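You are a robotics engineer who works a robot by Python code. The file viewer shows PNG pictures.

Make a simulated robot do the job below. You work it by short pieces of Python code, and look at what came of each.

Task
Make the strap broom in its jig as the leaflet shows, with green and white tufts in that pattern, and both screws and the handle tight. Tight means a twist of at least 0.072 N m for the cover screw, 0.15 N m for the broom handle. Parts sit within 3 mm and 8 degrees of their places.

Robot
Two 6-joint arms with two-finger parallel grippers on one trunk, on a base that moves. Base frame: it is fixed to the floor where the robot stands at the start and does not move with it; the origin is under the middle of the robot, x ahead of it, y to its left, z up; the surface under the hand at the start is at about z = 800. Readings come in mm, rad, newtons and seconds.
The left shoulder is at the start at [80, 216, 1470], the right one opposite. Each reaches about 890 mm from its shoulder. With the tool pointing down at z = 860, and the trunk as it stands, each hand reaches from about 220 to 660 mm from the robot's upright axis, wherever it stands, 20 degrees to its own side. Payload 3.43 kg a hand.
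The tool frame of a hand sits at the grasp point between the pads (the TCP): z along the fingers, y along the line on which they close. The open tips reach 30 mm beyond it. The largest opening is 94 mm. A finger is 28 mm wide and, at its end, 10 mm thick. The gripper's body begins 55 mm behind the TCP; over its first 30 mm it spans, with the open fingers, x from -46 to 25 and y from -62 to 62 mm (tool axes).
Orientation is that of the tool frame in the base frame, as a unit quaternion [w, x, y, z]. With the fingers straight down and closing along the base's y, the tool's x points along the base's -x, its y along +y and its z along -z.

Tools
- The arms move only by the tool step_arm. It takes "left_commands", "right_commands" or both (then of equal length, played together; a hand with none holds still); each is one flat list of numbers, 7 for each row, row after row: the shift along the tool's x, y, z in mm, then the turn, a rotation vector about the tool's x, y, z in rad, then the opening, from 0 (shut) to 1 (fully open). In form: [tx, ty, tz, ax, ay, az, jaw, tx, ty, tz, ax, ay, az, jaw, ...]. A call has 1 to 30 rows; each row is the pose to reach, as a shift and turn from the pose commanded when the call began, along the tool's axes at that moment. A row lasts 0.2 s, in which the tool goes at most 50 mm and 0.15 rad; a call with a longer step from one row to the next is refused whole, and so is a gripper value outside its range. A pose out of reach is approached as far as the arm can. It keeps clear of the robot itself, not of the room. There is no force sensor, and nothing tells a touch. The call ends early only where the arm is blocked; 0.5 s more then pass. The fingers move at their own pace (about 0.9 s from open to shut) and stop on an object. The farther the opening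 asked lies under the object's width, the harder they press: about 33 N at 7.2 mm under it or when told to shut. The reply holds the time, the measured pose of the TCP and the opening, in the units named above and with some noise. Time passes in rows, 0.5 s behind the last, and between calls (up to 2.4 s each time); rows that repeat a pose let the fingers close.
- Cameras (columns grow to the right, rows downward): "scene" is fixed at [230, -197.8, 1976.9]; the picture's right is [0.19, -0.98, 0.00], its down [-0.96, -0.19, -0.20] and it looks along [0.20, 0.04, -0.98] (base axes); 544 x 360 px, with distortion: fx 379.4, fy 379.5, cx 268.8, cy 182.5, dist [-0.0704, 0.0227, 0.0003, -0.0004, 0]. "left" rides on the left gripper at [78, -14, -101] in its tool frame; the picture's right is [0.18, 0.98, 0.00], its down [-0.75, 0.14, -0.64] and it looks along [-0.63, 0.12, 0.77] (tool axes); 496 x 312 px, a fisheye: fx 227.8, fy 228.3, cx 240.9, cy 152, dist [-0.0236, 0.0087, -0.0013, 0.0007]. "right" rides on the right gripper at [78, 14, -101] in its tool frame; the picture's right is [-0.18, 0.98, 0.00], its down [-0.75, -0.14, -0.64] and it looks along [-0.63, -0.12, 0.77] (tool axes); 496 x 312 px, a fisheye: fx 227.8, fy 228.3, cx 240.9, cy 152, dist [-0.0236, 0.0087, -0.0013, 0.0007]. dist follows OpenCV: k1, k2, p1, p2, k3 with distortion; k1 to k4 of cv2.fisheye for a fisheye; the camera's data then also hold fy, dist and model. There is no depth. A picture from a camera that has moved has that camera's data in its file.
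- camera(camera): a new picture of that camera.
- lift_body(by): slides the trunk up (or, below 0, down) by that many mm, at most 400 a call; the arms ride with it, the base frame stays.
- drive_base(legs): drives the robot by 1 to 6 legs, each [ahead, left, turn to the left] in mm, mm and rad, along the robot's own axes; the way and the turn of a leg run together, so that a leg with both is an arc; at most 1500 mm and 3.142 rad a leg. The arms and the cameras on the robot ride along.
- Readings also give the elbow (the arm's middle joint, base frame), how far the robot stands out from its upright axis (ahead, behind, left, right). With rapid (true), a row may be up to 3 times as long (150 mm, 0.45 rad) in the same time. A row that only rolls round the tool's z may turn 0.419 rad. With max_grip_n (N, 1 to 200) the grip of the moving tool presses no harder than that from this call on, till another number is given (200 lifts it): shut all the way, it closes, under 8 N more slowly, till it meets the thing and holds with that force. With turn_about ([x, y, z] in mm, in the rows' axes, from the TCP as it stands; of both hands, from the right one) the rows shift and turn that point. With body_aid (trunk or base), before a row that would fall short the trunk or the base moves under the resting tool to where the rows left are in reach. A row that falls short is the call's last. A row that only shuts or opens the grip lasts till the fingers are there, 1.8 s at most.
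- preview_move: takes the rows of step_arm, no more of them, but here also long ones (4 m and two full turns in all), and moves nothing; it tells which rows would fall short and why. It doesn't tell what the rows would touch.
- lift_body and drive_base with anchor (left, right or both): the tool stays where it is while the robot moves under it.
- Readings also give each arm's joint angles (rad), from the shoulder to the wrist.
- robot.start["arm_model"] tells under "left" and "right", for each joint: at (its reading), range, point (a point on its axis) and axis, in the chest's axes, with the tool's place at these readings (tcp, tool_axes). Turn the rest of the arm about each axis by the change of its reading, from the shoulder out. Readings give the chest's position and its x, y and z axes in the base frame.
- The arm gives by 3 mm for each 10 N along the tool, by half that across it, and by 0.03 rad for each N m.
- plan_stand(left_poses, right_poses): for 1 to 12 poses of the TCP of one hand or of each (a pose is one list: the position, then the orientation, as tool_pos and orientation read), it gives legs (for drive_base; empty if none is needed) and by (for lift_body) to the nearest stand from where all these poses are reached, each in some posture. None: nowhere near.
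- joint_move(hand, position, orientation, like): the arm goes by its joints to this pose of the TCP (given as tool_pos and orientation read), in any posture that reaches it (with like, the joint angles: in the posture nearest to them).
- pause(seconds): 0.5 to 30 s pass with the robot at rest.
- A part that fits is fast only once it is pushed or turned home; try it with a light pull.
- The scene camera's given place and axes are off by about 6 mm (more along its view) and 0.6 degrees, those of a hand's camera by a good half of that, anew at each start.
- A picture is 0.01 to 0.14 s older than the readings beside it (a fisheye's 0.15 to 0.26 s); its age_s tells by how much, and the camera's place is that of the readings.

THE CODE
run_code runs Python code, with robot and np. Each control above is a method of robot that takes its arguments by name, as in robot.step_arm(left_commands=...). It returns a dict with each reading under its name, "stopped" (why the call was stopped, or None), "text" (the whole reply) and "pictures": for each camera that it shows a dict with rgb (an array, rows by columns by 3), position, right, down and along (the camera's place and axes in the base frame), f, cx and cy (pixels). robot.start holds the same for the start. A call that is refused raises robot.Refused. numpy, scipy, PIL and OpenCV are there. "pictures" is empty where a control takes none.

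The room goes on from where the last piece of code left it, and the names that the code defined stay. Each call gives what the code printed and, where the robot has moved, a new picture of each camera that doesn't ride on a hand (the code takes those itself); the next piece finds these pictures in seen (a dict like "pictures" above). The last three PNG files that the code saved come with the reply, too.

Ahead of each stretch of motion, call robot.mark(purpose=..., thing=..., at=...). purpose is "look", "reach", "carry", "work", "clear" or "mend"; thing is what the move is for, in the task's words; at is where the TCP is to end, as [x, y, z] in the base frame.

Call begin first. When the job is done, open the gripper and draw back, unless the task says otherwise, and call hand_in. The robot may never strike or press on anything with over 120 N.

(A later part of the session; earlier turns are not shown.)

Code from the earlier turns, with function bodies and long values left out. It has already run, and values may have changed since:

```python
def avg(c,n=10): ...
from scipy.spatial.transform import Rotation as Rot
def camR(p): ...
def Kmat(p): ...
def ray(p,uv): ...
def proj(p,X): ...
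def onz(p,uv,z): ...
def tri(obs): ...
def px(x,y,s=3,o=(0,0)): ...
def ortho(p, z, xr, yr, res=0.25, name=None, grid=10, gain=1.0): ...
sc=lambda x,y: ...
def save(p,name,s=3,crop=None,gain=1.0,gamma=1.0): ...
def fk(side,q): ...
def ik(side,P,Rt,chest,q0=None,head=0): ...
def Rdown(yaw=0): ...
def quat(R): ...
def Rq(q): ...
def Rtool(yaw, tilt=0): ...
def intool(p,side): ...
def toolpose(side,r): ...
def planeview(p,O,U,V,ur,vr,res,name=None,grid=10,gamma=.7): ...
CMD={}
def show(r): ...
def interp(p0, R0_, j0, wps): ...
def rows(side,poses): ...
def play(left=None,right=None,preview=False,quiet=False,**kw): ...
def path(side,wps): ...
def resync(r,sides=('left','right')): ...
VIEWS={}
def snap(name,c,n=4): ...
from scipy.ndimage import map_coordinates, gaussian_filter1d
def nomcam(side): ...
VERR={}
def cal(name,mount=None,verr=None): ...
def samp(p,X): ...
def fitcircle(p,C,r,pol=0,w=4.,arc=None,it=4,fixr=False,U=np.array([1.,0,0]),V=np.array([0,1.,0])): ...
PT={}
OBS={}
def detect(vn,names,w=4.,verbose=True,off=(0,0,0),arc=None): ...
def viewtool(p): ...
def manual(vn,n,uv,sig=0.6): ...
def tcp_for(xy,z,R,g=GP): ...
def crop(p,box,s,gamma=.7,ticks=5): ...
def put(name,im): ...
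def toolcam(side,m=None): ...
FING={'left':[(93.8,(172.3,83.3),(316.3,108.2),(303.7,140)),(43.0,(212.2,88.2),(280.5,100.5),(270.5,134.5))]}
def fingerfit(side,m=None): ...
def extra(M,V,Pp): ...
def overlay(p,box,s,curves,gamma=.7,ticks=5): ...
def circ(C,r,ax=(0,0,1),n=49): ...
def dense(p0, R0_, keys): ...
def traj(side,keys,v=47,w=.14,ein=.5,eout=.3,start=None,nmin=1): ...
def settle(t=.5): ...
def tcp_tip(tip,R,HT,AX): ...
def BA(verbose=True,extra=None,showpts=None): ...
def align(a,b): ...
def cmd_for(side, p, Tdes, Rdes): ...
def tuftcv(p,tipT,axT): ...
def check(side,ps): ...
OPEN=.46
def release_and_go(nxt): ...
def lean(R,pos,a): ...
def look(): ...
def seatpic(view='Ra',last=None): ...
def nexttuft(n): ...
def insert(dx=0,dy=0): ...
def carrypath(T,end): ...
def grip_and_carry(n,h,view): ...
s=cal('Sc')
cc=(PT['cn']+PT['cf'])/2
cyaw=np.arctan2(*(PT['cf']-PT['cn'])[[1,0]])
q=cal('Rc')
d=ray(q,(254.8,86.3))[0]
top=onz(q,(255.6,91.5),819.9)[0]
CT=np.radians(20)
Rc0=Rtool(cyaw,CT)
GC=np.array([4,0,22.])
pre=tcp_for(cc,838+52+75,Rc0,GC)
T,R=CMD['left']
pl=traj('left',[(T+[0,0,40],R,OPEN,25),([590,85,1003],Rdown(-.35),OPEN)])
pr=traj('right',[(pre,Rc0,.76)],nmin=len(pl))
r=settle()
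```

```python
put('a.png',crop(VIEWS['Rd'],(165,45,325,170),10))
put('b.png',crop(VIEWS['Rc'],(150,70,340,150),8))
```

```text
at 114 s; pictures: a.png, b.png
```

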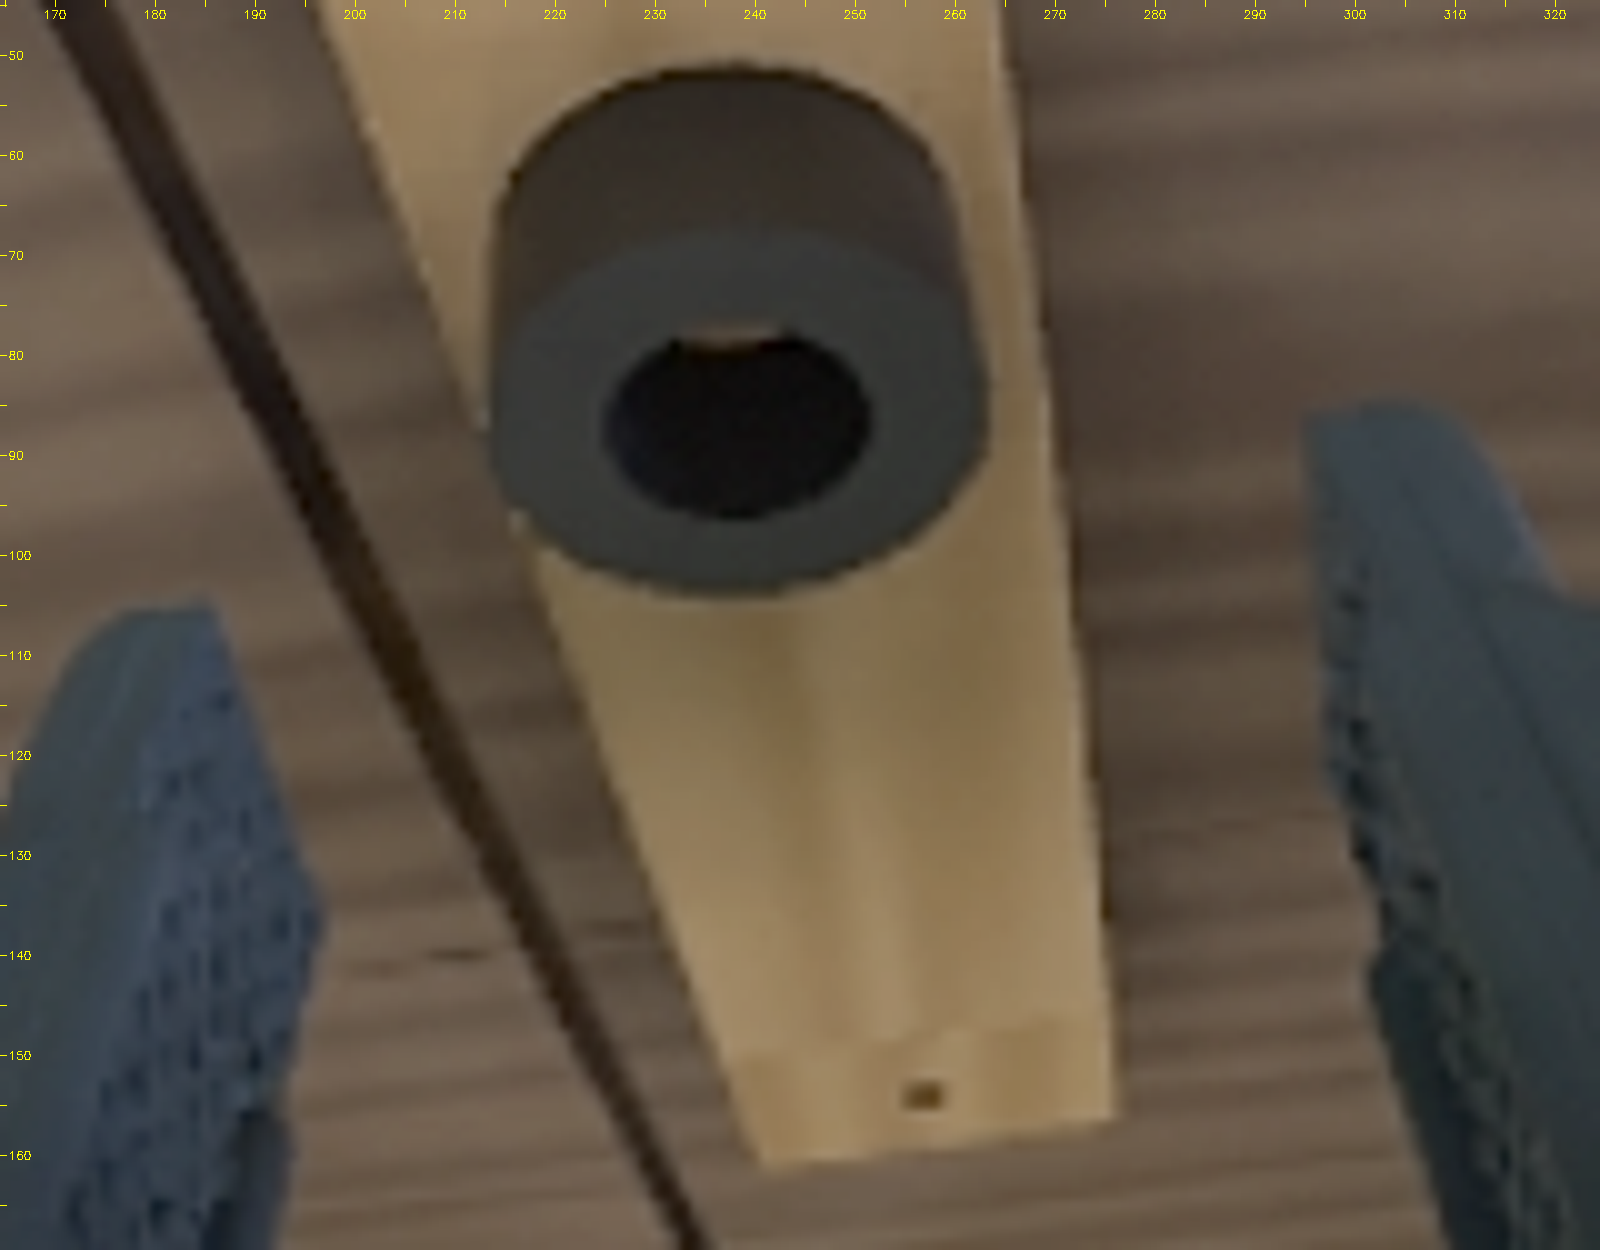

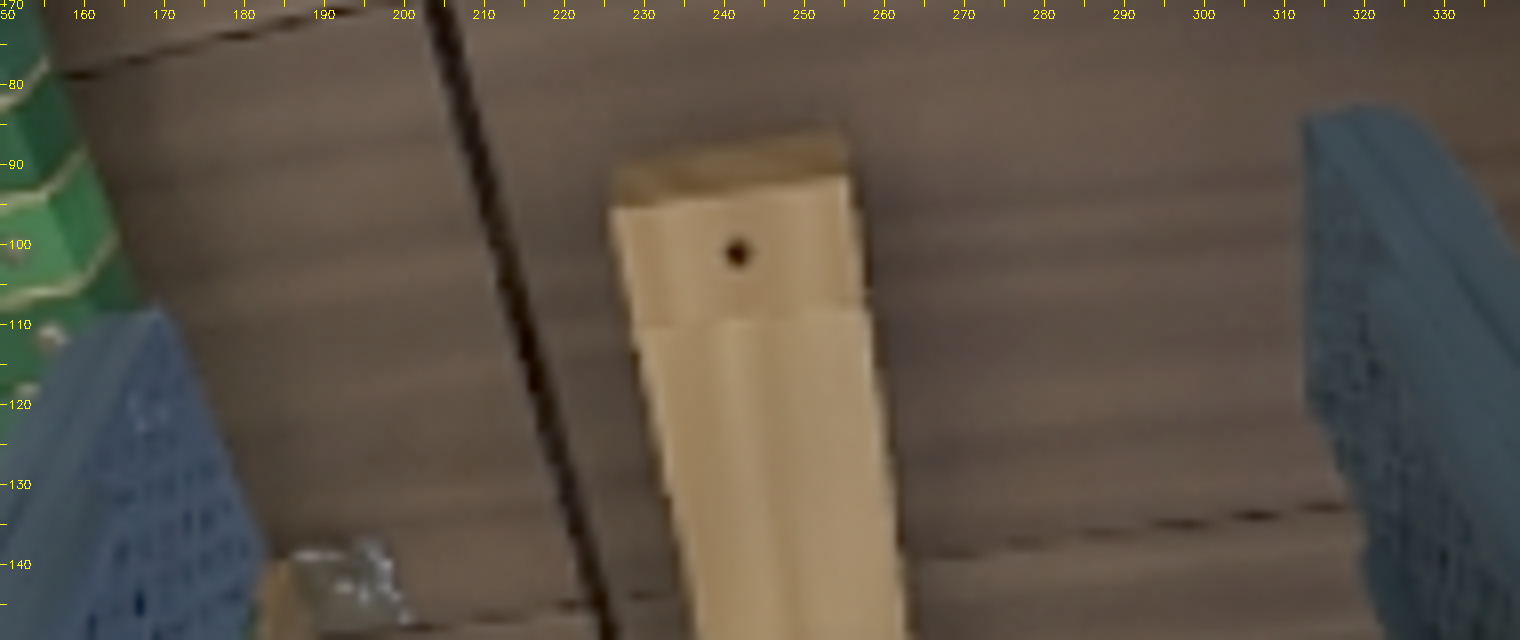

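```python
FING['right']=[(94.0,(169.8,107.8),(312.1,84.3),(183.2,140)),(71.2,(185.8,104.7),(294.8,85.8),(197.2,136.3))]
PT['sock']=np.array([659.5,-548.3,841.5]); PT['sockb']=np.array([659.5,-548.3,820])
q=cal('Rd'); f=fitcircle(q,PT['sock'],16.8,0,4); print('outer',f); OBS[('Rd','sock')]=(proj(q,f[0])[0],.2)
print('inner',fitcircle(q,f[0],8.8,1,2,arc=(-120,120)))
fb=fitcircle(q,PT['sockb'],f[1],1,3,arc=(110,250),fixr=True); print('base',fb); OBS[('Rd','sockb')]=(proj(q,fb[0])[0],.3)
q=cal('Rc'); g=fitcircle(q,PT['sock'],8.8,1,3); print(g); OBS[('Rc','sock')]=(proj(q,g[0])[0],.25)
fb=fitcircle(q,PT['sockb'],f[1],1,3,arc=(110,250),fixr=True); print('base',fb); OBS[('Rc','sockb')]=(proj(q,fb[0])[0],.3)
manual('Rd','cf',(256.8,154),.3); manual('Rc','cn',(241.7,101),.25); manual('Rc','dh',(306.9,50.4),.3); detect('Rc',['SR'],2); manual('Rc','ka',(313.9,7.8),.5)
def extra(M,V,Pp):
    out=[]
    for s in FING:
        x=fingerfit(s,M[s]); out+=[x[1]/.25,(x[2]-29.5)/1.2]
    out+=list((Pp['sockb']-(Pp['cn']+Pp['cf'])/2)/.15)+list((Pp['sock']-Pp['sockb'])[:2]/.1)+[(np.linalg.norm(Pp['cn']-Pp['cf'])-np.linalg.norm(Pp['SL']-Pp['SR']))/.15]
    return np.array(out)
BA(True,extra,['SL','SR','cn','cf','sock','sockb','ka','kb','dh','dt','hc1']); print(fingerfit('left'),fingerfit('right'))
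p=cal('Rd'); print('actual-cmd',p['T']-p['cmd'][0],Rot.from_matrix(p['Rt']@p['cmd'][1].T).as_rotvec()*1e3)
```

```text
outer (array([ 658.65, -546.44,  841.5 ]), np.float64(17.704638495143882), np.float64(0.12239966847845096), np.float64(1.0))
inner (array([ 658.65, -546.53,  841.5 ]), np.float64(9.304989476528288), np.float64(0.09321092425320998), np.float64(1.0))
base (array([ 659.84, -546.73,  820.  ]), np.float64(17.705274345760944), np.float64(0.09915256632340075), np.float64(1.0))
(array([ 659.4 , -547.64,  841.5 ]), np.float64(8.69088372989901), np.float64(0.24320261305232016), np.float64(1.0))
base (array([ 661.15, -548.39,  820.  ]), np.float64(17.704196141097068), np.float64(0.1517500207786), np.float64(1.0))
Rc SR [ 582.34 -331.53  933.11] d [0.78 1.41] r 2.49 res 0.21 cov 1.00
S0 rms 0.07 [] [0. 0. 0. 0. 0. 0.]
S2 rms 0.16 [] [0. 0. 0. 0. 0. 0.]
L0 rms 0.04 [] [ 0.56 -0.04 -0.17  0.56 -0.25  0.26]
L1 rms 0.06 [] [-0.75 -0.63  0.42 -0.41  0.22  0.71]
L2 rms 0.04 [] [-0.09  0.65 -0.02  0.41  0.06 -0.1 ]
R0 rms 0.14 [] [ 0.26  0.46  0.26  0.67 -0.85  0.81]
R1 rms 0.05 [] [-0.58  0.18 -0.42 -0.3   0.47  0.62]
R2 rms 0.21 [] [ 0.26  1.06 -0.29  0.43  0.38 -0.72]
L3 rms 0.09 [] [-0.13  1.05  0.58 -0.91  0.96 -7.28]
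L4 rms 0.06 [] [-0.58 -0.4  -0.01 -0.37 -0.07  0.36]
L6 rms 0.24 [] [ 0.41 -0.38  0.01 -0.65 -1.07  1.25]
R6 rms 0.17 [] [-0.19 -0.19  0.18 -0.44  0.56 -0.82]
S6 rms 0.14 [] [0. 0. 0. 0. 0. 0.]
L9 rms 0.01 [] [ 0.02 -0.07  0.07 -0.02 -0.01  0.02]
L7 rms 0.05 [] [-0.2  -0.06  0.02 -0.08  0.28 -0.01]
Rd rms 0.11 [] [-0.05 -0.8   0.2  -0.28 -0.26  0.6 ]
Rc rms 0.15 [] [-0.02 -0.23 -0.3  -0.47  0.45  0.01]
left [-2.64 -1.29  2.31 -4.7   2.17  1.08] +- [0.69 0.34 0.79 2.33 1.86 1.51]
right [-2.3  -1.18  0.26  2.4  -0.42 -2.85] +- [0.73 0.35 0.84 2.21 1.57 1.64]
scene [ 2.48  0.32 -0.57 -2.2  -4.32 -4.9 ] +- [3.06 2.89 1.77 2.94 2.45 1.56]
SL [583.2  -69.25 933.14] +- [0.49 0.4  0.78]
SR [ 581.79 -333.35  933.01] +- [0.44 0.45 0.77]
cn [ 528.24 -546.02  819.84] +- [0.77 0.51 1.12]
cf [ 792.27 -552.46  819.86] +- [0.88 0.71 1.08]
sock [ 660.3  -549.08  840.09] +- [0.81 0.52 1.06]
sockb [ 660.29 -549.13  819.86] +- [0.8  0.52 1.1 ]
ka [ 396.31 -425.94  826.51] +- [0.65 0.49 1.12]
kb [ 396.19 -476.32  826.48] +- [0.7  0.53 1.12]
dh [ 457.82 -441.1   827.25] +- [0.63 0.45 1.08]
dt [ 490.69 -254.09  803.12] +- [1.05 1.07 2.17]
hc1 [ 416.22 -405.89  814.66] +- [0.7  0.56 1.22]
[ 16.26   0.1   28.31 -10.63] [ 15.37   0.09  29.83 -11.72]
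actual-cmd [-0.1   1.04 -0.87] [0.59 3.14 0.21]
at 114 s; pictures: none, as the robot has not moved
```

```python
GC=np.array([2.5,0,22.]); cc=(PT['cn']+PT['cf'])/2
T=tcp_for(cc,838.5,Rc0,GC)-[0,1.0,0]
r=play(right=[(T+[0,0,30],Rc0,.76),(T+[0,0,6],Rc0,.76),(T,Rc0,.76),(T,Rc0,.38)])
snap('Re','right',4); snap('Se','scene',6)
q=cal('Re'); f=fitcircle(q,PT['sock'],17.9,0,3); print(f); print(fitcircle(q,PT['sock'],9.3,1,3))
def covercv(C,d,up=np.array([0,0,1.])):
    d=np.array(d)/np.linalg.norm(d); n=np.cross(up,d); t=np.linspace(-145,145,30)[:,None]
    top=np.vstack([C+t*d+23.3*n,C-t*d-23.3*n,C-145*d+23.3*n])
    return [(top,(255,0,0)),(circ(C+20.2*up,17.9,up),(255,0,255)),(circ(C+132*d,2.4,up),(255,0,0)),(circ(C-132*d,2.4,up),(255,0,0))]
put('a.png',overlay(q,(150,0,330,190),6,covercv(cc,PT['cf']-PT['cn'])))
```

```text
left [ 588.7   86.3 1003.9] w 43.4 err [-1.3  1.3  0.9] [-4. -1.  4.] q [0.152, 0.508, 0.0, 1.426, 0.003, -1.934, -0.501]
right [ 655.2 -548.7  839.4] w 45.6 err [0.12 1.41 0.9 ] [ 1.  3. -1.] q [0.244, 0.543, 0.0, 0.805, 0.086, -1.011, -0.246]
t 115.6 stopped None base [-4.3, -208.6, 0.004] chest [-1.8, -210.0, 1429.3]
(array([ 663.36, -549.99,  840.09]), np.float64(18.33006228532166), np.float64(0.18726645503177153), np.float64(1.0))
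(array([ 663.67, -550.02,  840.09]), np.float64(9.689917097600961), np.float64(0.1110467830554942), np.float64(1.0))
at 116 s; pictures: scene, a.png
```

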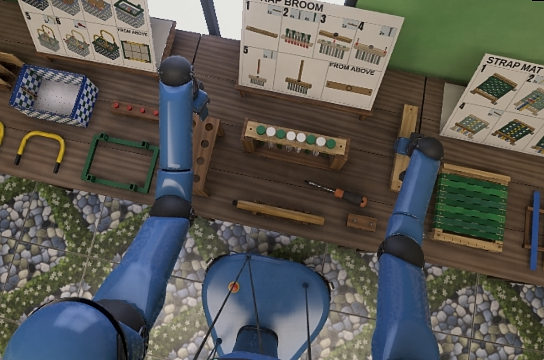

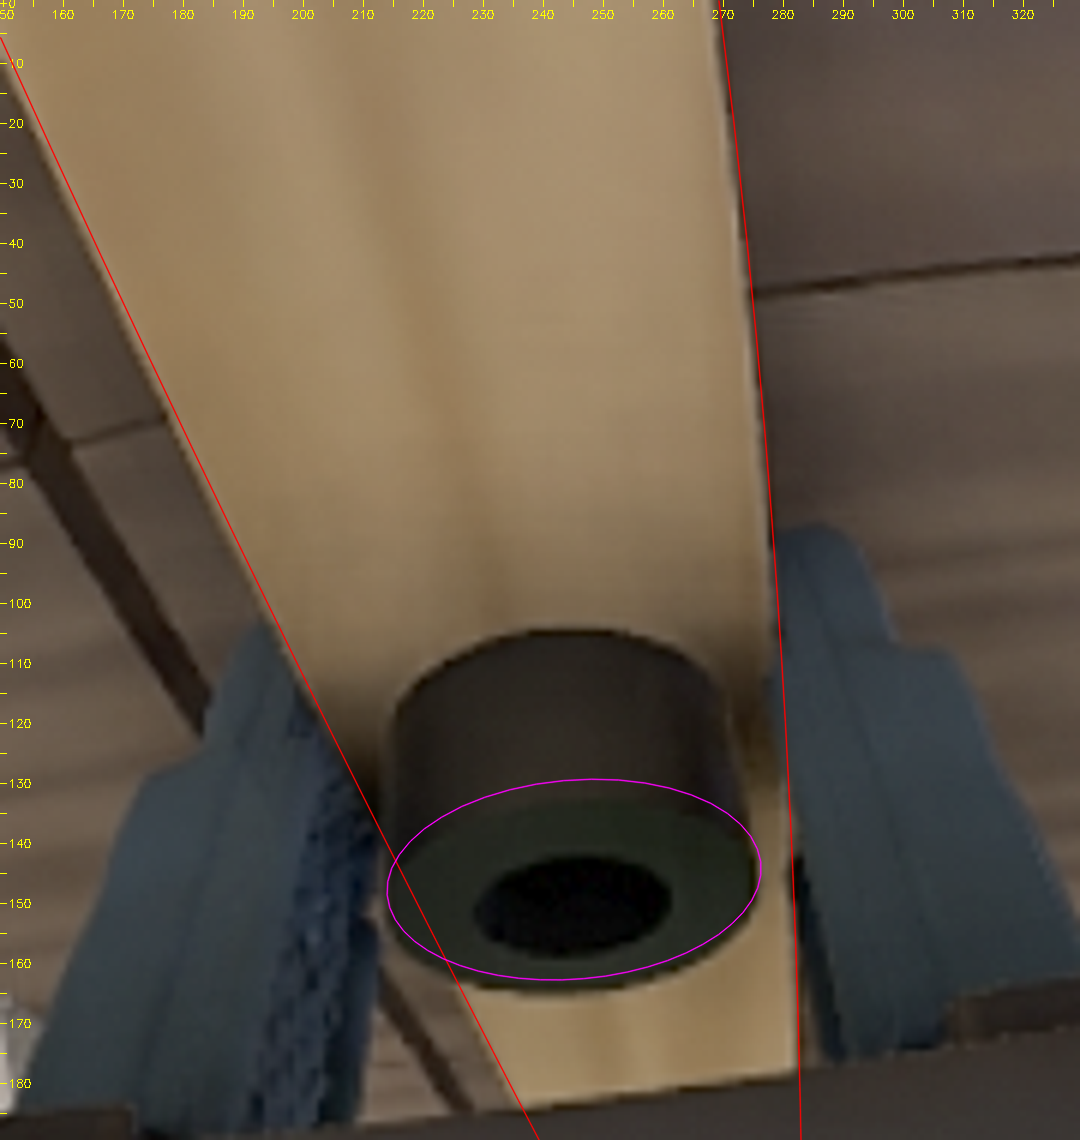

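```python
def blob(p,uv,rad=2.5):
    a=p['f32'].mean(2); u,v=uv
    for k in range(5):
        ys,xs=np.mgrid[int(round(v))-5:int(round(v))+6,int(round(u))-5:int(round(u))+6]; w=a[ys,xs]; rr=np.hypot(xs-u,ys-v)
        bg=np.median(w[(rr>rad*.8)&(rr<rad+1)]); m=np.clip(bg*.93-w,0,None)*(rr<rad); u,v=(m*xs).sum()/m.sum(),(m*ys).sum()/m.sum()
    return np.array([u,v])
for v in ('S0','Sc','Sd','Se'):
    s=cal(v); print(v,[onz(s,blob(s,proj(s,PT[n])[0],2.2),PT[n][2])[0] for n in ('cn','cf','SL','SR')])
for v in ('Rd','Re'):
    q=cal(v); print(v,q['position'])
    for z in (840,842): print(z,fitcircle(q,[661,-549,z],17.9,0,3)[:2],fitcircle(q,[661,-549,z],9.3,1,3,arc=(-120,120))[:2])
    print('base',fitcircle(q,PT['sockb']+[1,0,0],17.7,1,3,arc=(110,250),fixr=True)[:2])
def edgeline(p,C,d,n,ts,w=4.,pol=0):
    # offset of an edge along n at stations ts along d
    out=[]
    for t in ts:
        rs=np.arange(-w,w,.1); X=C+t*d+rs[None,:,None]*n+np.linspace(-3,3,7)[:,None,None]*d
        v,ok=samp(p,X.reshape(-1,3)); v=v.reshape(7,len(rs),3).mean(0); mm=np.linalg.norm(C+t*d-p['position'])/p['f']
        g=gaussian_filter1d(v,mm*5,axis=0,order=1,mode='nearest'); g=np.linalg.norm(g,axis=1) if pol==0 else g.mean(1)*pol
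        out.append(rs[g.argmax()] if ok.all() else np.nan)
    return np.array(out)
d=(PT['cf']-PT['cn'])/np.linalg.norm(PT['cf']-PT['cn']); n=np.cross([0,0,1.],d)
for v in ('Rd','Re'):
    q=cal(v); ts=[-70,-55,-40,-25,60,90,120] 
    print(v,edgeline(q,cc+23.3*n,d,n,ts,pol=-1),edgeline(q,cc-23.3*n,d,n,ts,pol=1))
```

```text
S0 [array([ 527.85, -546.73,  819.84]), array([ 792.48, -553.29,  819.86]), array([583.1 , -69.5 , 933.14]), array([ 581.44, -333.51,  933.01])]
Sc [array([ 523.66, -549.05,  819.84]), array([ 792.45, -553.35,  819.86]), array([600.21, -63.36, 933.14]), array([ 582.86, -332.68,  933.01])]
Sd [array([ 527.95, -546.6 ,  819.84]), array([ 792.39, -553.38,  819.86]), array([582.91, -68.88, 933.14]), array([ 582.5 , -332.92,  933.01])]
Se [array([ 527.47, -547.51,  819.84]), array([ 792.23, -554.31,  819.86]), array([582.91, -68.88, 933.14]), array([ 582.52, -332.91,  933.01])]
Rd [ 551.22 -532.47  958.24]
840 (array([ 660.4, -549. ,  840. ]), np.float64(17.934908694690648)) (array([ 660.39, -549.1 ,  840.  ]), np.float64(9.434287782001926))
842 (array([ 658.56, -548.72,  842.  ]), np.float64(17.632866614293203)) (array([ 658.55, -548.83,  842.  ]), np.float64(9.27410898527777))
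base (array([ 660.22, -549.11,  819.86]), np.float64(17.700683587416044))
Re [ 550.17 -533.68  908.36]
840 (array([ 663.5 , -550.02,  840.  ]), np.float64(18.351690884141917)) (array([ 663.8 , -550.08,  840.  ]), np.float64(9.733702360722297))
842 (array([ 660.18, -549.53,  842.  ]), np.float64(17.817079803782814)) (array([ 660.45, -549.6 ,  842.  ]), np.float64(9.454687975760121))
base (array([ 662.7 , -549.97,  819.86]), np.float64(17.700859645365075))
Rd [nan nan 0.  0.  0.2 0.3 0.1] [nan 0.4 0.5 0.4 0.5 0.7 0.7]
Re [-0.5 -0.5 -0.5 -0.4  0.  -0.5 -3.3] [-0.6 -0.6 -0.6 -0.5 -0.4 -0.7 -1.3]
at 116 s; pictures: none, as the robot has not moved
```

```python
print('leaflet',tri([(cal('L6'),px(975,302)),(cal('S0'),px(1113,332))]),tri([(cal('L6'),px(1298,740)),(cal('S0'),px(1213,52))]))
q=cal('Re'); OBS[('Re','sock')]=(proj(q,[663.55,-549.1,840.])[0],.25); OBS[('Re','sockb')]=(proj(q,[662.7,-549.1,819.86])[0],.25)
OBS.pop(('Rc','SR'))
BA(False,extra); q=cal('Re'); print(VERR['Re'],PT['sock'],PT['sockb'])
cc=(PT['cn']+PT['cf'])/2; d=(PT['cf']-PT['cn'])/np.linalg.norm(PT['cf']-PT['cn'])
CVc=q['Rt'].T@(cc-q['T']); CVc[1]=0; CVup=q['Rt'].T@np.array([0,0,1.]); CVup[1]=0; CVup/=np.linalg.norm(CVup); CVd=np.cross([0,1.,0],CVup); CVd*=np.sign(CVd@(q['Rt'].T@d)); print(CVc,CVup,CVd)
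BL=PT['SL']+[-.2,.6,0]; BR=PT['SR']+[1.05,.6,0]; bd=(BL-BR)/np.linalg.norm(BL-BR); bc=(BL+BR)/2; print(BL,BR)
byaw=np.arctan2(bd[1],bd[0]); Rc1=Rtool(byaw,CT)
end=bc+[0,0,20+17]-Rc1@CVc; print(end)
T=CMD['right'][0]
keys=[(T+[-5,0,60],Rc0,.38,30),([585,-520,990],Rtool(np.radians(12),CT),.38,70),([572,-330,1003],Rtool(np.radians(70),CT),.38,60),(end+[0,0,12],Rc1,.38,15),(end,Rc1,.38)]
ps=traj('right',keys,ein=.3,eout=.25); assert check('right',ps)
print(np.array([np.r_[p+R@(CVc+145*CVd-20*CVup),p+R@(CVc-145*CVd-20*CVup)] for p,R,j in ps]).round(0))
```

```text
leaflet (array([ 739.92, -415.88,  867.14]), array([0.78, 0.45])) (array([ 886.71, -412.94, 1132.95]), array([0.17, 0.11]))
[-0.37 -0.13 -0.56  0.    0.   -0.  ] [ 659.99 -548.83  841.07] [ 659.99 -548.89  820.88]
[ 1.21  0.   18.53] [-0.34  0.   -0.94] [-0.94  0.    0.34]
[583.02 -68.68 933.26] [ 582.84 -332.78  933.11]
[ 582.93 -205.94  988.01]
rows 16 margins [1.59 1.45 0.83 2.52 0.21 1.79] err 0.0 q end [-0.28  0.51  0.    1.32  0.34 -1.72 -1.21]
[[ 804. -554.  814.  514. -547.  813.]
 [ 797. -550.  858.  507. -547.  857.]
 [ 776. -530.  895.  487. -548.  894.]
 [ 751. -499.  928.  465. -547.  927.]
 [ 734. -457.  945.  457. -543.  944.]
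 [ 720. -415.  953.  457. -536.  952.]
 [ 708. -374.  957.  462. -528.  956.]
 [ 694. -333.  959.  471. -518.  958.]
 [ 679. -294.  961.  482. -507.  960.]
 [ 662. -257.  962.  495. -494.  961.]
 [ 644. -219.  964.  509. -476.  963.]
 [ 626. -180.  964.  526. -453.  963.]
 [ 609. -137.  964.  546. -420.  964.]
 [ 594.  -90.  963.  566. -379.  963.]
 [ 584.  -58.  961.  582. -348.  960.]
 [ 583.  -56.  951.  583. -346.  950.]]
at 116 s; pictures: none, as the robot has not moved
```

```python
robot.mark(purpose='carry',thing='cover',at=list(end-[0,0,17]))
r=play(right=ps,quiet=True); settle()
def coverlook(tag):
    snap('R'+tag,'right',4); snap('L'+tag,'left',5); snap('S'+tag,'scene',8)
    q=cal('R'+tag); C=q['T']+q['Rt']@CVc; d=q['Rt']@CVd; up=q['Rt']@CVup; print('cover',C,d*1000,up*1000,'bar',bc,bd*1000)
    cv=covercv(C,d,up); bar=[(c[0],(0,255,255)) for c in covercv(bc,bd)]; bar=[bar[0],bar[2],bar[3]]
    put('a.png',overlay(q,(130,0,350,190),6,cv+bar))
    put('b.png',overlay(cal('L'+tag),(0,70,130,190),10,cv+bar))
    put('c.png',overlay(cal('S'+tag),(235,105,360,170),12,cv[2:]))
coverlook('f')
```

```text
left [ 589.7   86.9 1003.6] w 43.4 err [-0.3  1.9  0.6] [-4. -1.  4.] q [0.152, 0.508, 0.0, 1.426, 0.003, -1.934, -0.501]
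right [ 582.  -201.8  989. ] w 45.6 err [-0.93  4.14  0.99] [ 1.  1. -3.] q [-0.288, 0.51, 0.0, 1.337, 0.339, -1.73, -1.201]
t 119.8 stopped None base [-4.3, -208.5, 0.004] chest [-1.3, -208.9, 1429.0]
cover [ 582.1  -197.16  970.67] [  3.42 999.98   4.48] [  0.38  -4.48 999.99] bar [ 582.93 -200.73  933.18] [   0.68 1000.      0.55]
at 120 s; pictures: scene, a.png, b.png, c.png
```

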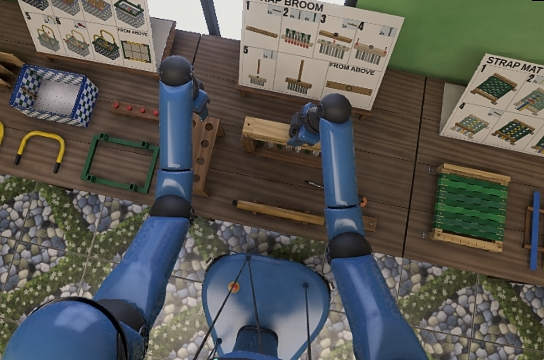

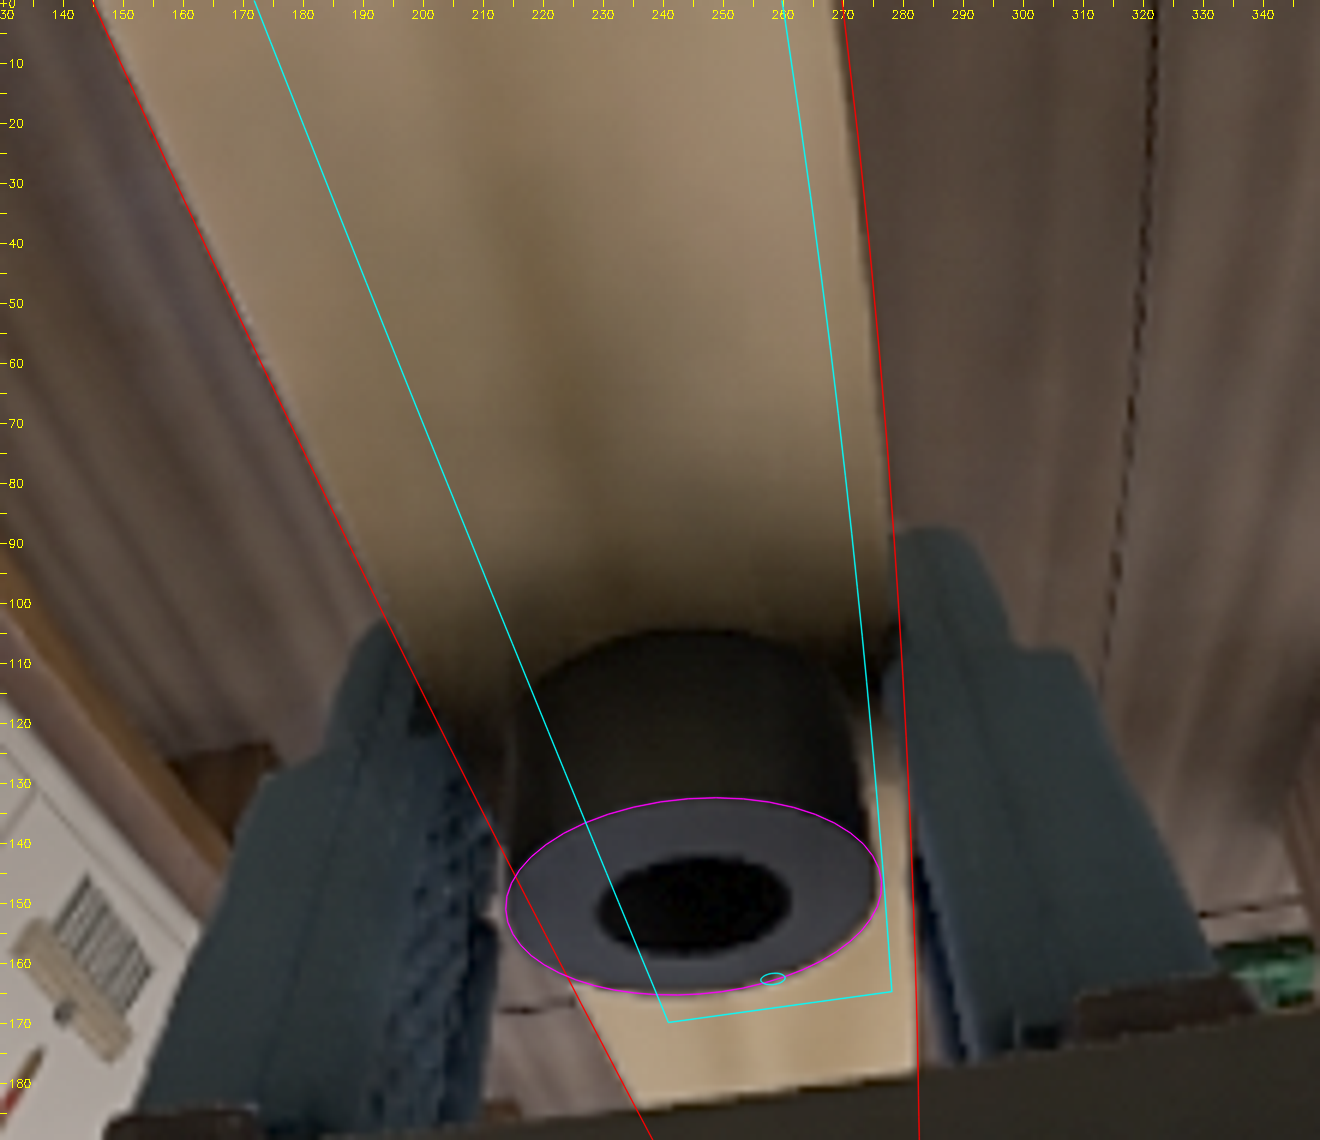

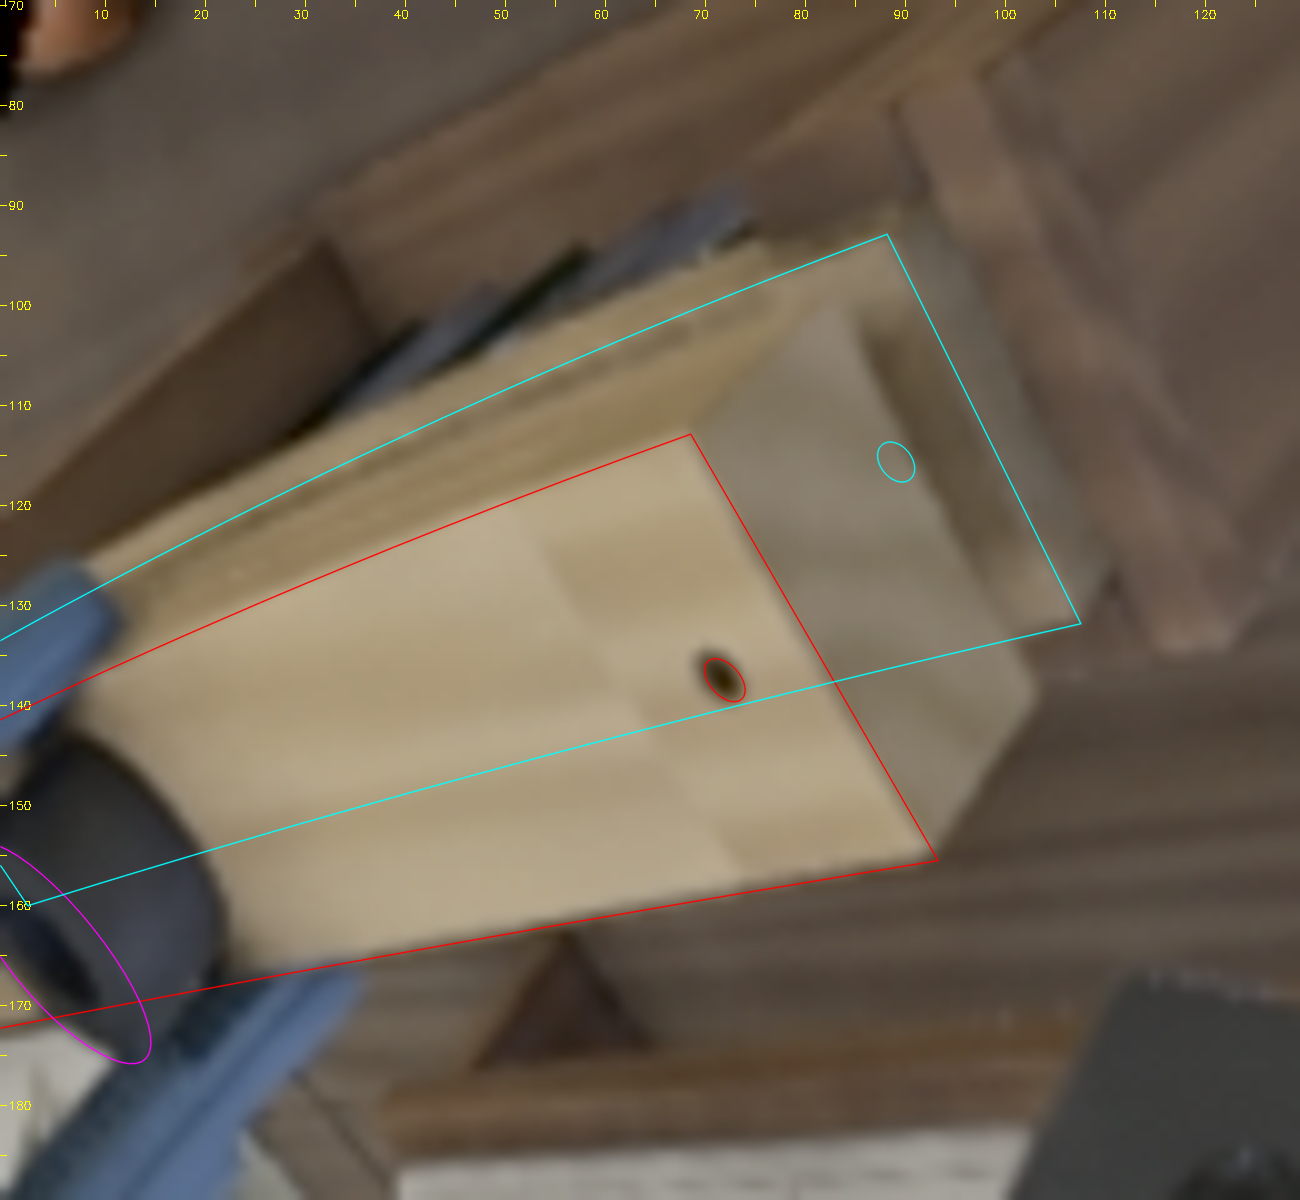

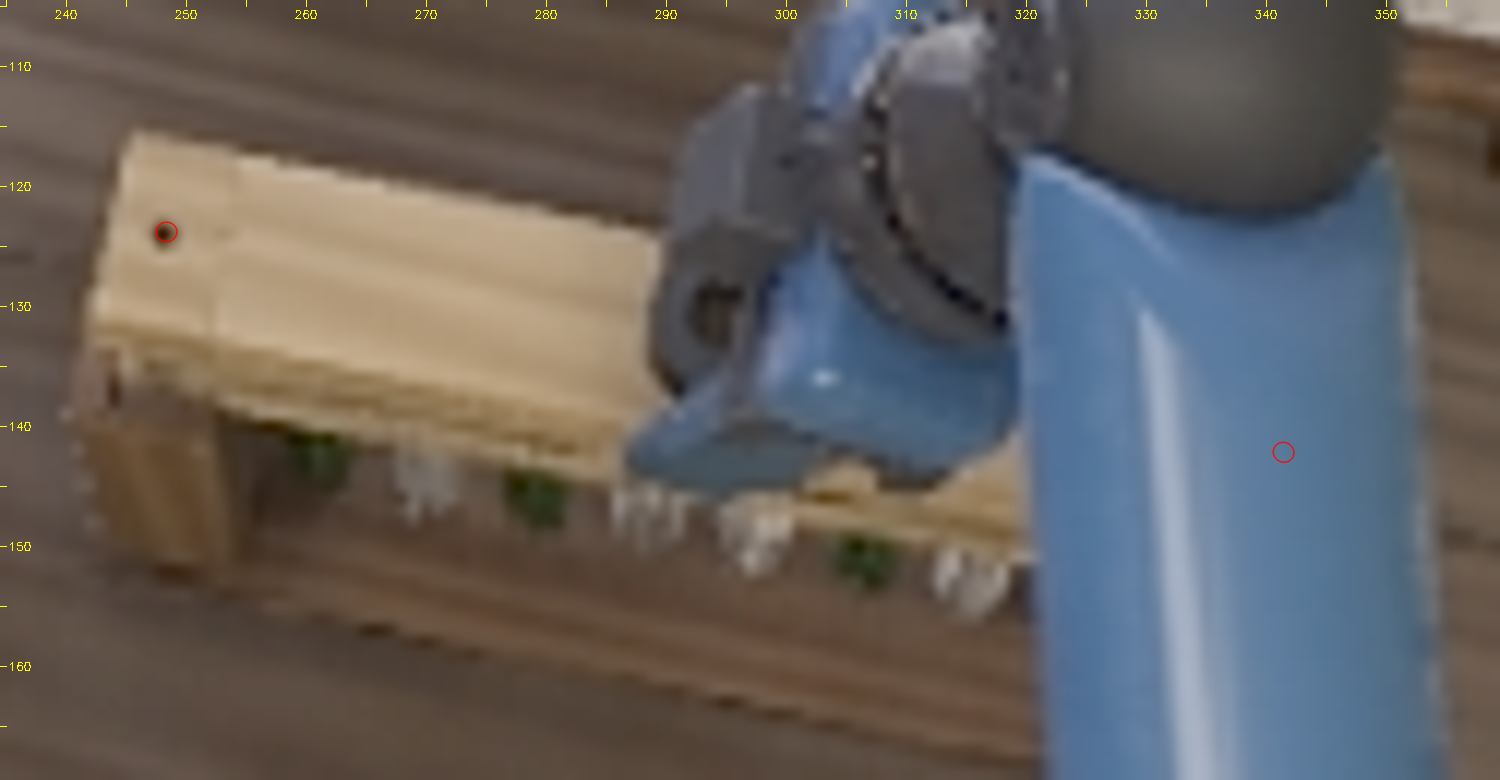

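```python
l=cal('Ld'); uv=blob(l,proj(l,BL)[0],3.5); s=cal('Sd'); print('bar hole',onz(l,uv,BL[2]),tri([(l,uv),(s,blob(s,proj(s,BL)[0],2.2))]))
def coverhole(tag):
    q=cal('R'+tag); C=q['T']+q['Rt']@CVc; d=q['Rt']@CVd; h=C+132.05*d
    l=cal('L'+tag); s=cal('S'+tag); l2=dict(cal('Ld')); 
    a=blob(l,proj(l,h)[0],4); b=blob(s,proj(s,h)[0],2.2)
    print('model',h,'tri',tri([(l,a),(s,b)]),'tri(Ld pose)',tri([(l2,a),(s,b)]),'scene',onz(s,b,h[2]))
    return C,d
C,d=coverhole('f')
q=cal('Rf')
Rd_=align(d,bd)@q['Rt']; Rd_=align(Rd_@CVup,[0,0,1])@Rd_
Td=bc+[0,-.3,20+3.5]-Rd_@CVc
T,R=cmd_for('right',q,Td,Rd_); T0=CMD['right'][0]; print(T-T0)
r=play(right=[(np.r_[T[:2],T0[2]-2],R,.38),(T+[0,0,4],R,.38),(T,R,.38)],quiet=True); settle()
coverlook('g'); coverhole('g')
```

```text
bar hole [[582.29 -68.66 933.26]] (array([582.68, -68.92, 933.07]), array([0.28, 0.1 ]))
model [582.55 -65.11 971.26] tri (array([581.74, -64.81, 971.83]), array([0.15, 0.05])) tri(Ld pose) (array([581.19, -64.95, 972.49]), array([0.18, 0.06])) scene [[581.79 -64.76 971.26]]
[  0.84  -3.79 -13.96]
left [ 589.2   87.  1003.8] w 43.4 err [-0.8  2.   0.8] [-4. -1.  4.] q [0.152, 0.508, 0.0, 1.426, 0.003, -1.934, -0.501]
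right [ 582.9 -207.4  975.3] w 45.6 err [-0.86  2.33  1.25] [ 1.  2. -0.] q [-0.278, 0.506, 0.0, 1.299, 0.335, -1.698, -1.23]
t 121.2 stopped None base [-4.3, -208.5, 0.004] chest [-1.5, -209.6, 1429.5]
cover [ 583.13 -202.46  956.86] [  -1.86 1000.     -0.64] [   0.27    0.64 1000.  ] bar [ 582.93 -200.73  933.18] [   0.68 1000.      0.55]
model [582.89 -70.41 956.78] tri (array([582.31, -70.8 , 957.3 ]), array([0.01, 0.  ])) tri(Ld pose) (array([582.02, -70.88, 957.84]), array([0.1 , 0.04])) scene [[582.49 -70.74 956.78]]
at 121 s; pictures: scene, a.png, b.png, c.png
```

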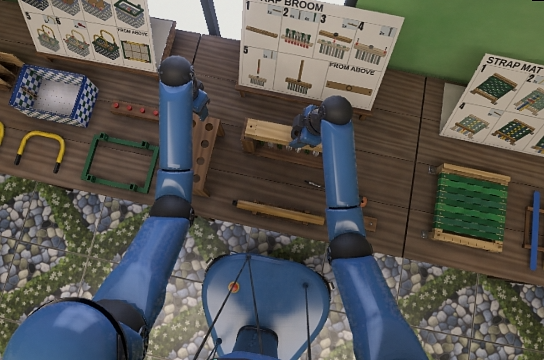

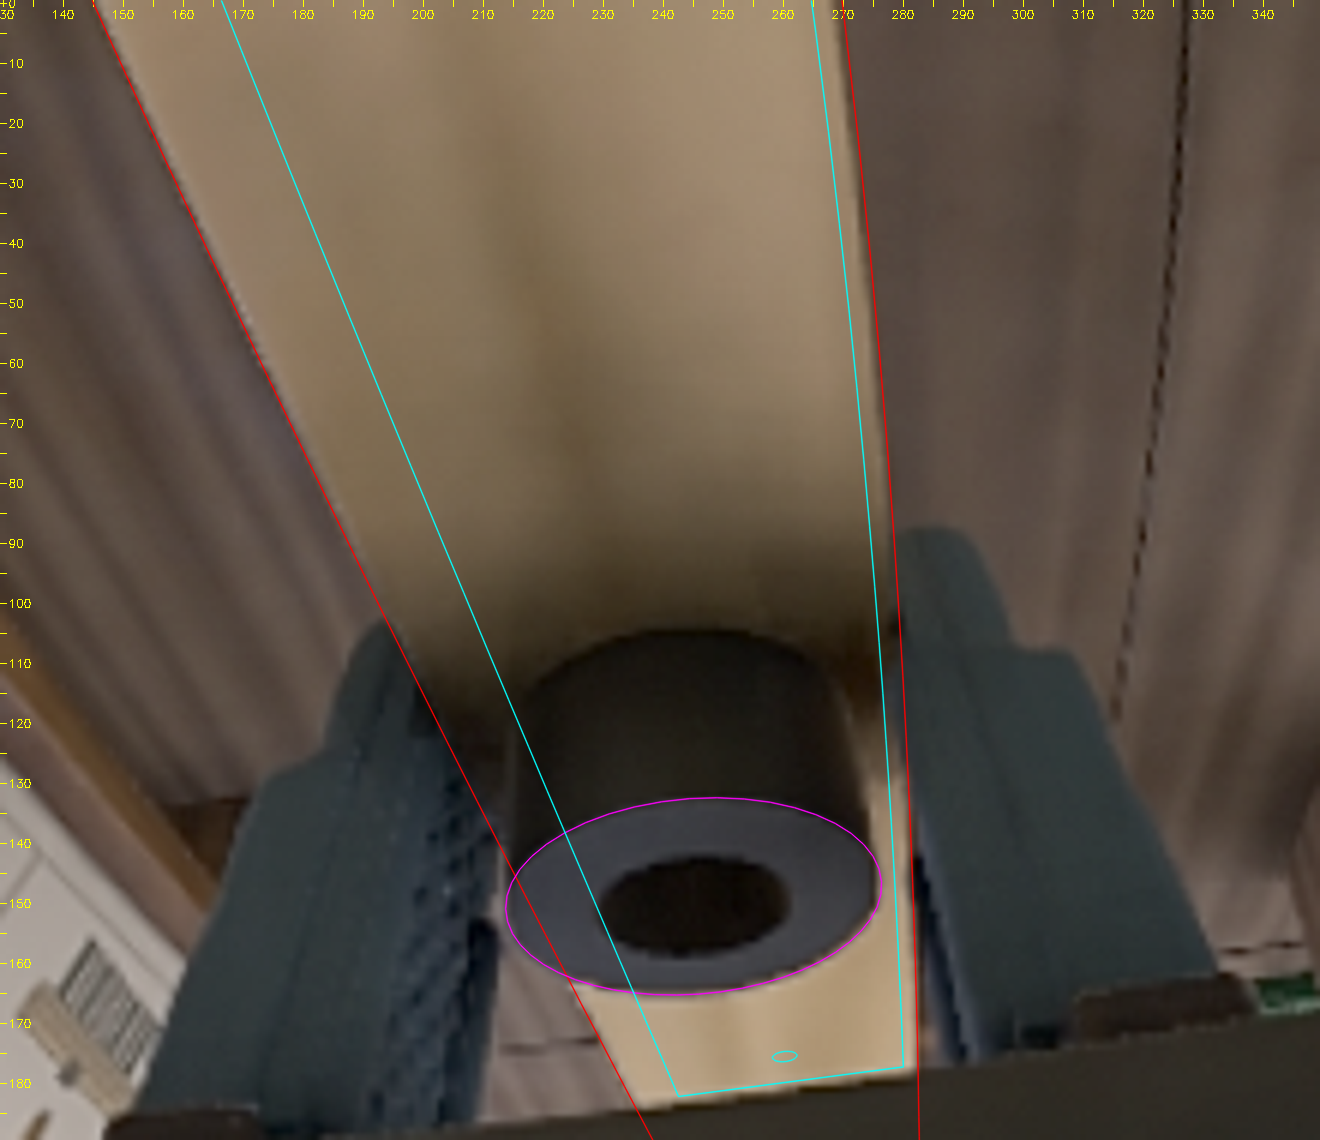

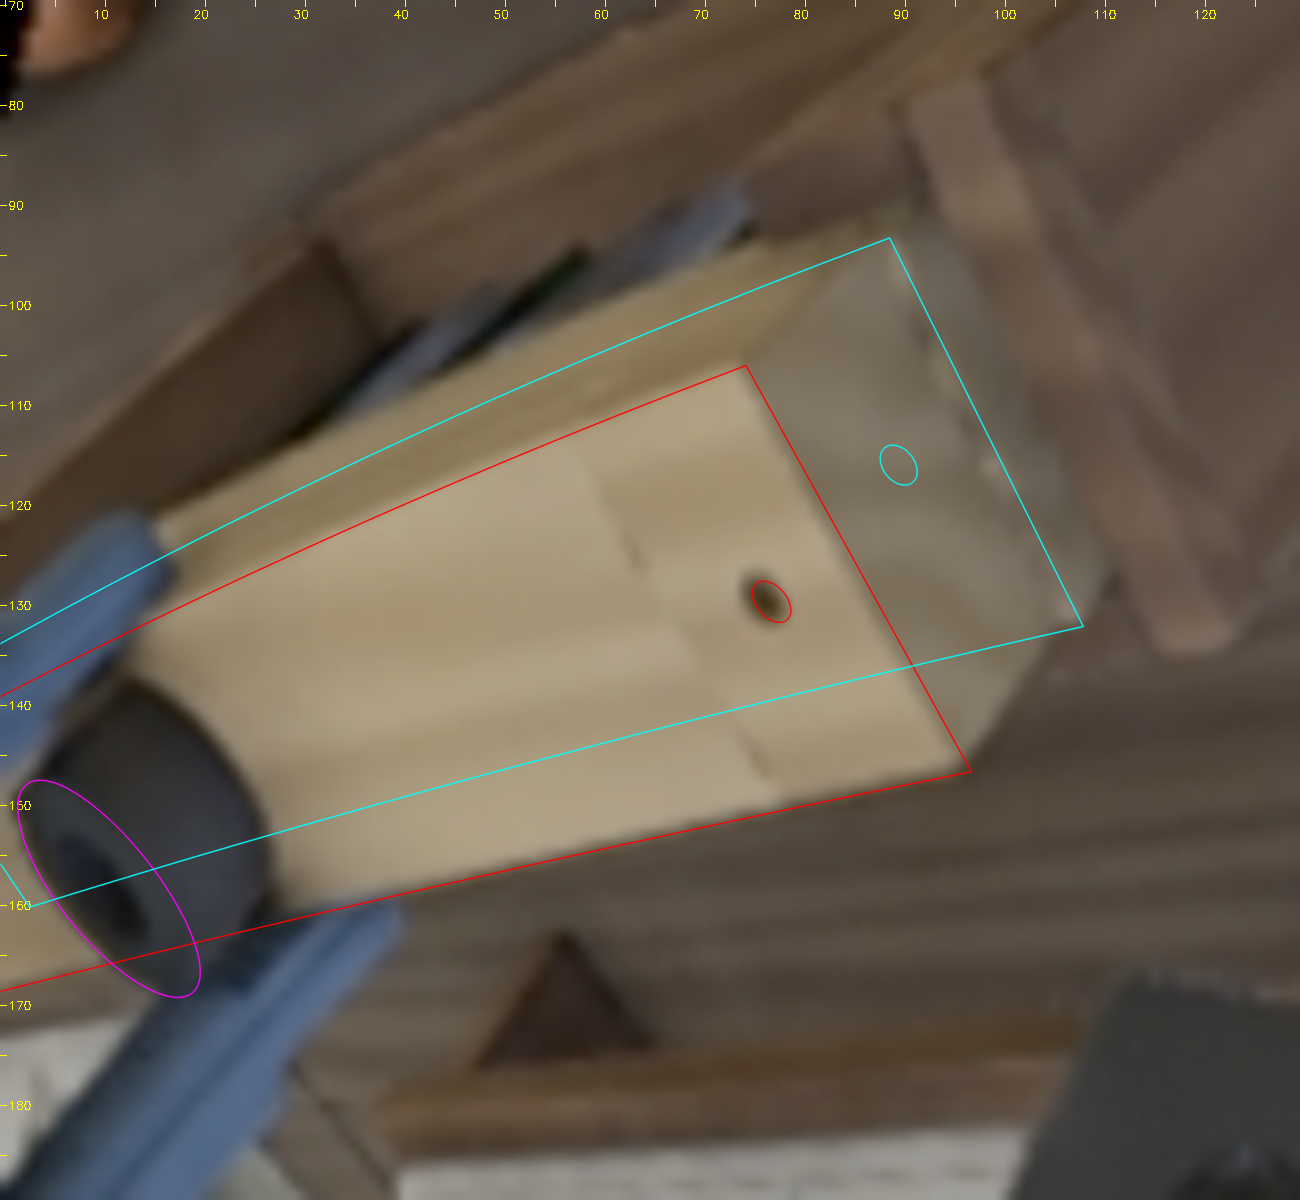

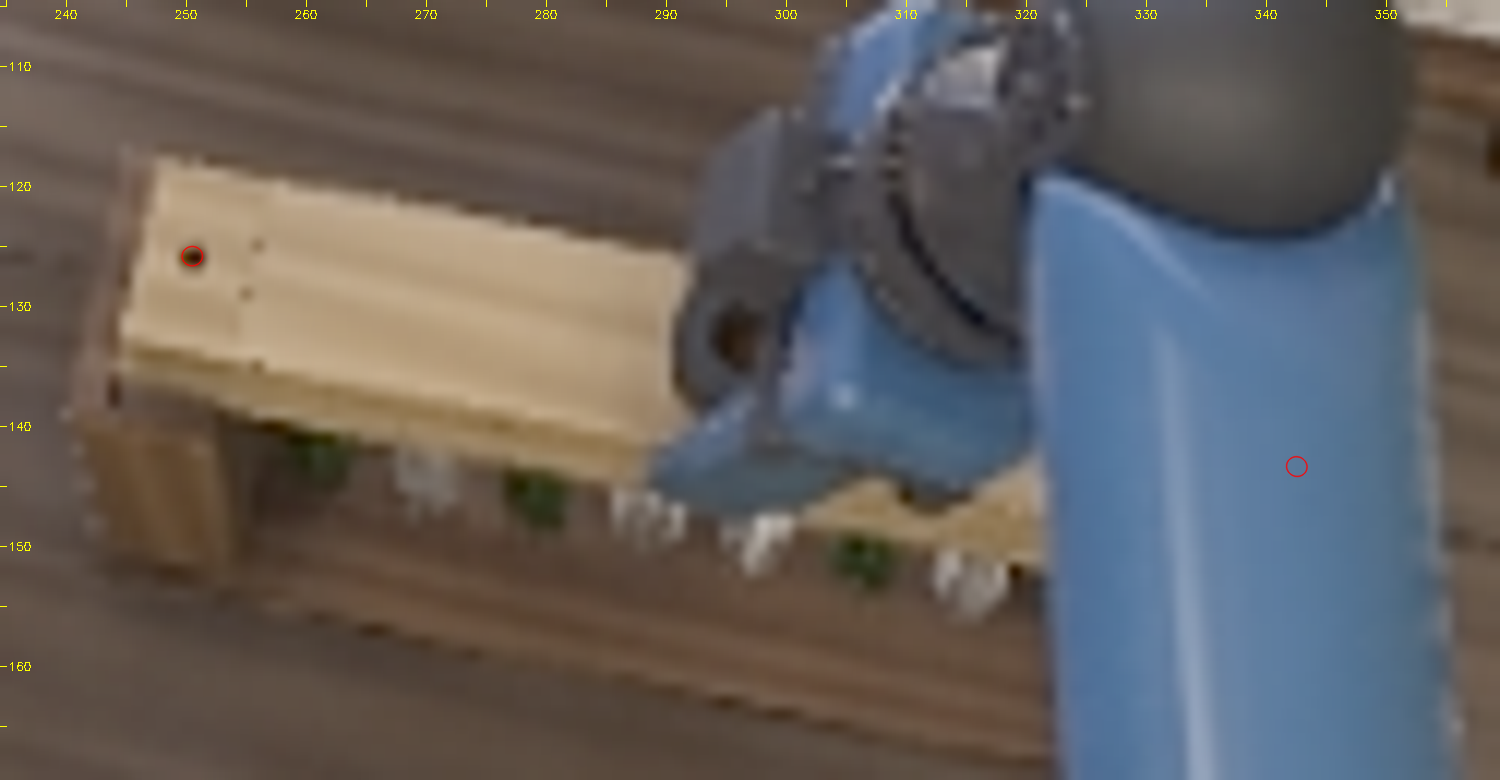

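```python
T,R=CMD['right']; R2=Rot.from_euler('z',-.0015).as_matrix()@R
r=play(right=[(T+[.1,1.7,-1.2],R2,.38),(T+[.1,1.7,-3.3],R2,.38)],quiet=True); settle()
coverlook('h'); coverhole('h')
```

```text
left [ 588.7   85.7 1004.6] w 43.4 err [-1.3  0.7  1.6] [-4. -1.  4.] q [0.152, 0.508, 0.0, 1.426, 0.003, -1.934, -0.501]
right [ 582.9 -207.3  975.3] w 45.6 err [-0.96  0.73  4.55] [1. 2. 1.] q [-0.279, 0.508, 0.0, 1.295, 0.335, -1.696, -1.23]
t 122.3 stopped None base [-4.3, -208.6, 0.004] chest [-3.5, -209.6, 1430.1]
cover [ 583.14 -202.38  956.86] [  -1.84 1000.     -0.64] [   0.24    0.64 1000.  ] bar [ 582.93 -200.73  933.18] [   0.68 1000.      0.55]
model [582.89 -70.33 956.78] tri (array([582.21, -70.76, 957.77]), array([0.1 , 0.04])) tri(Ld pose) (array([582.66, -70.63, 956.87]), array([0.04, 0.01])) scene [[582.66 -70.62 956.78]]
at 122 s; pictures: scene, a.png, b.png, c.png
```

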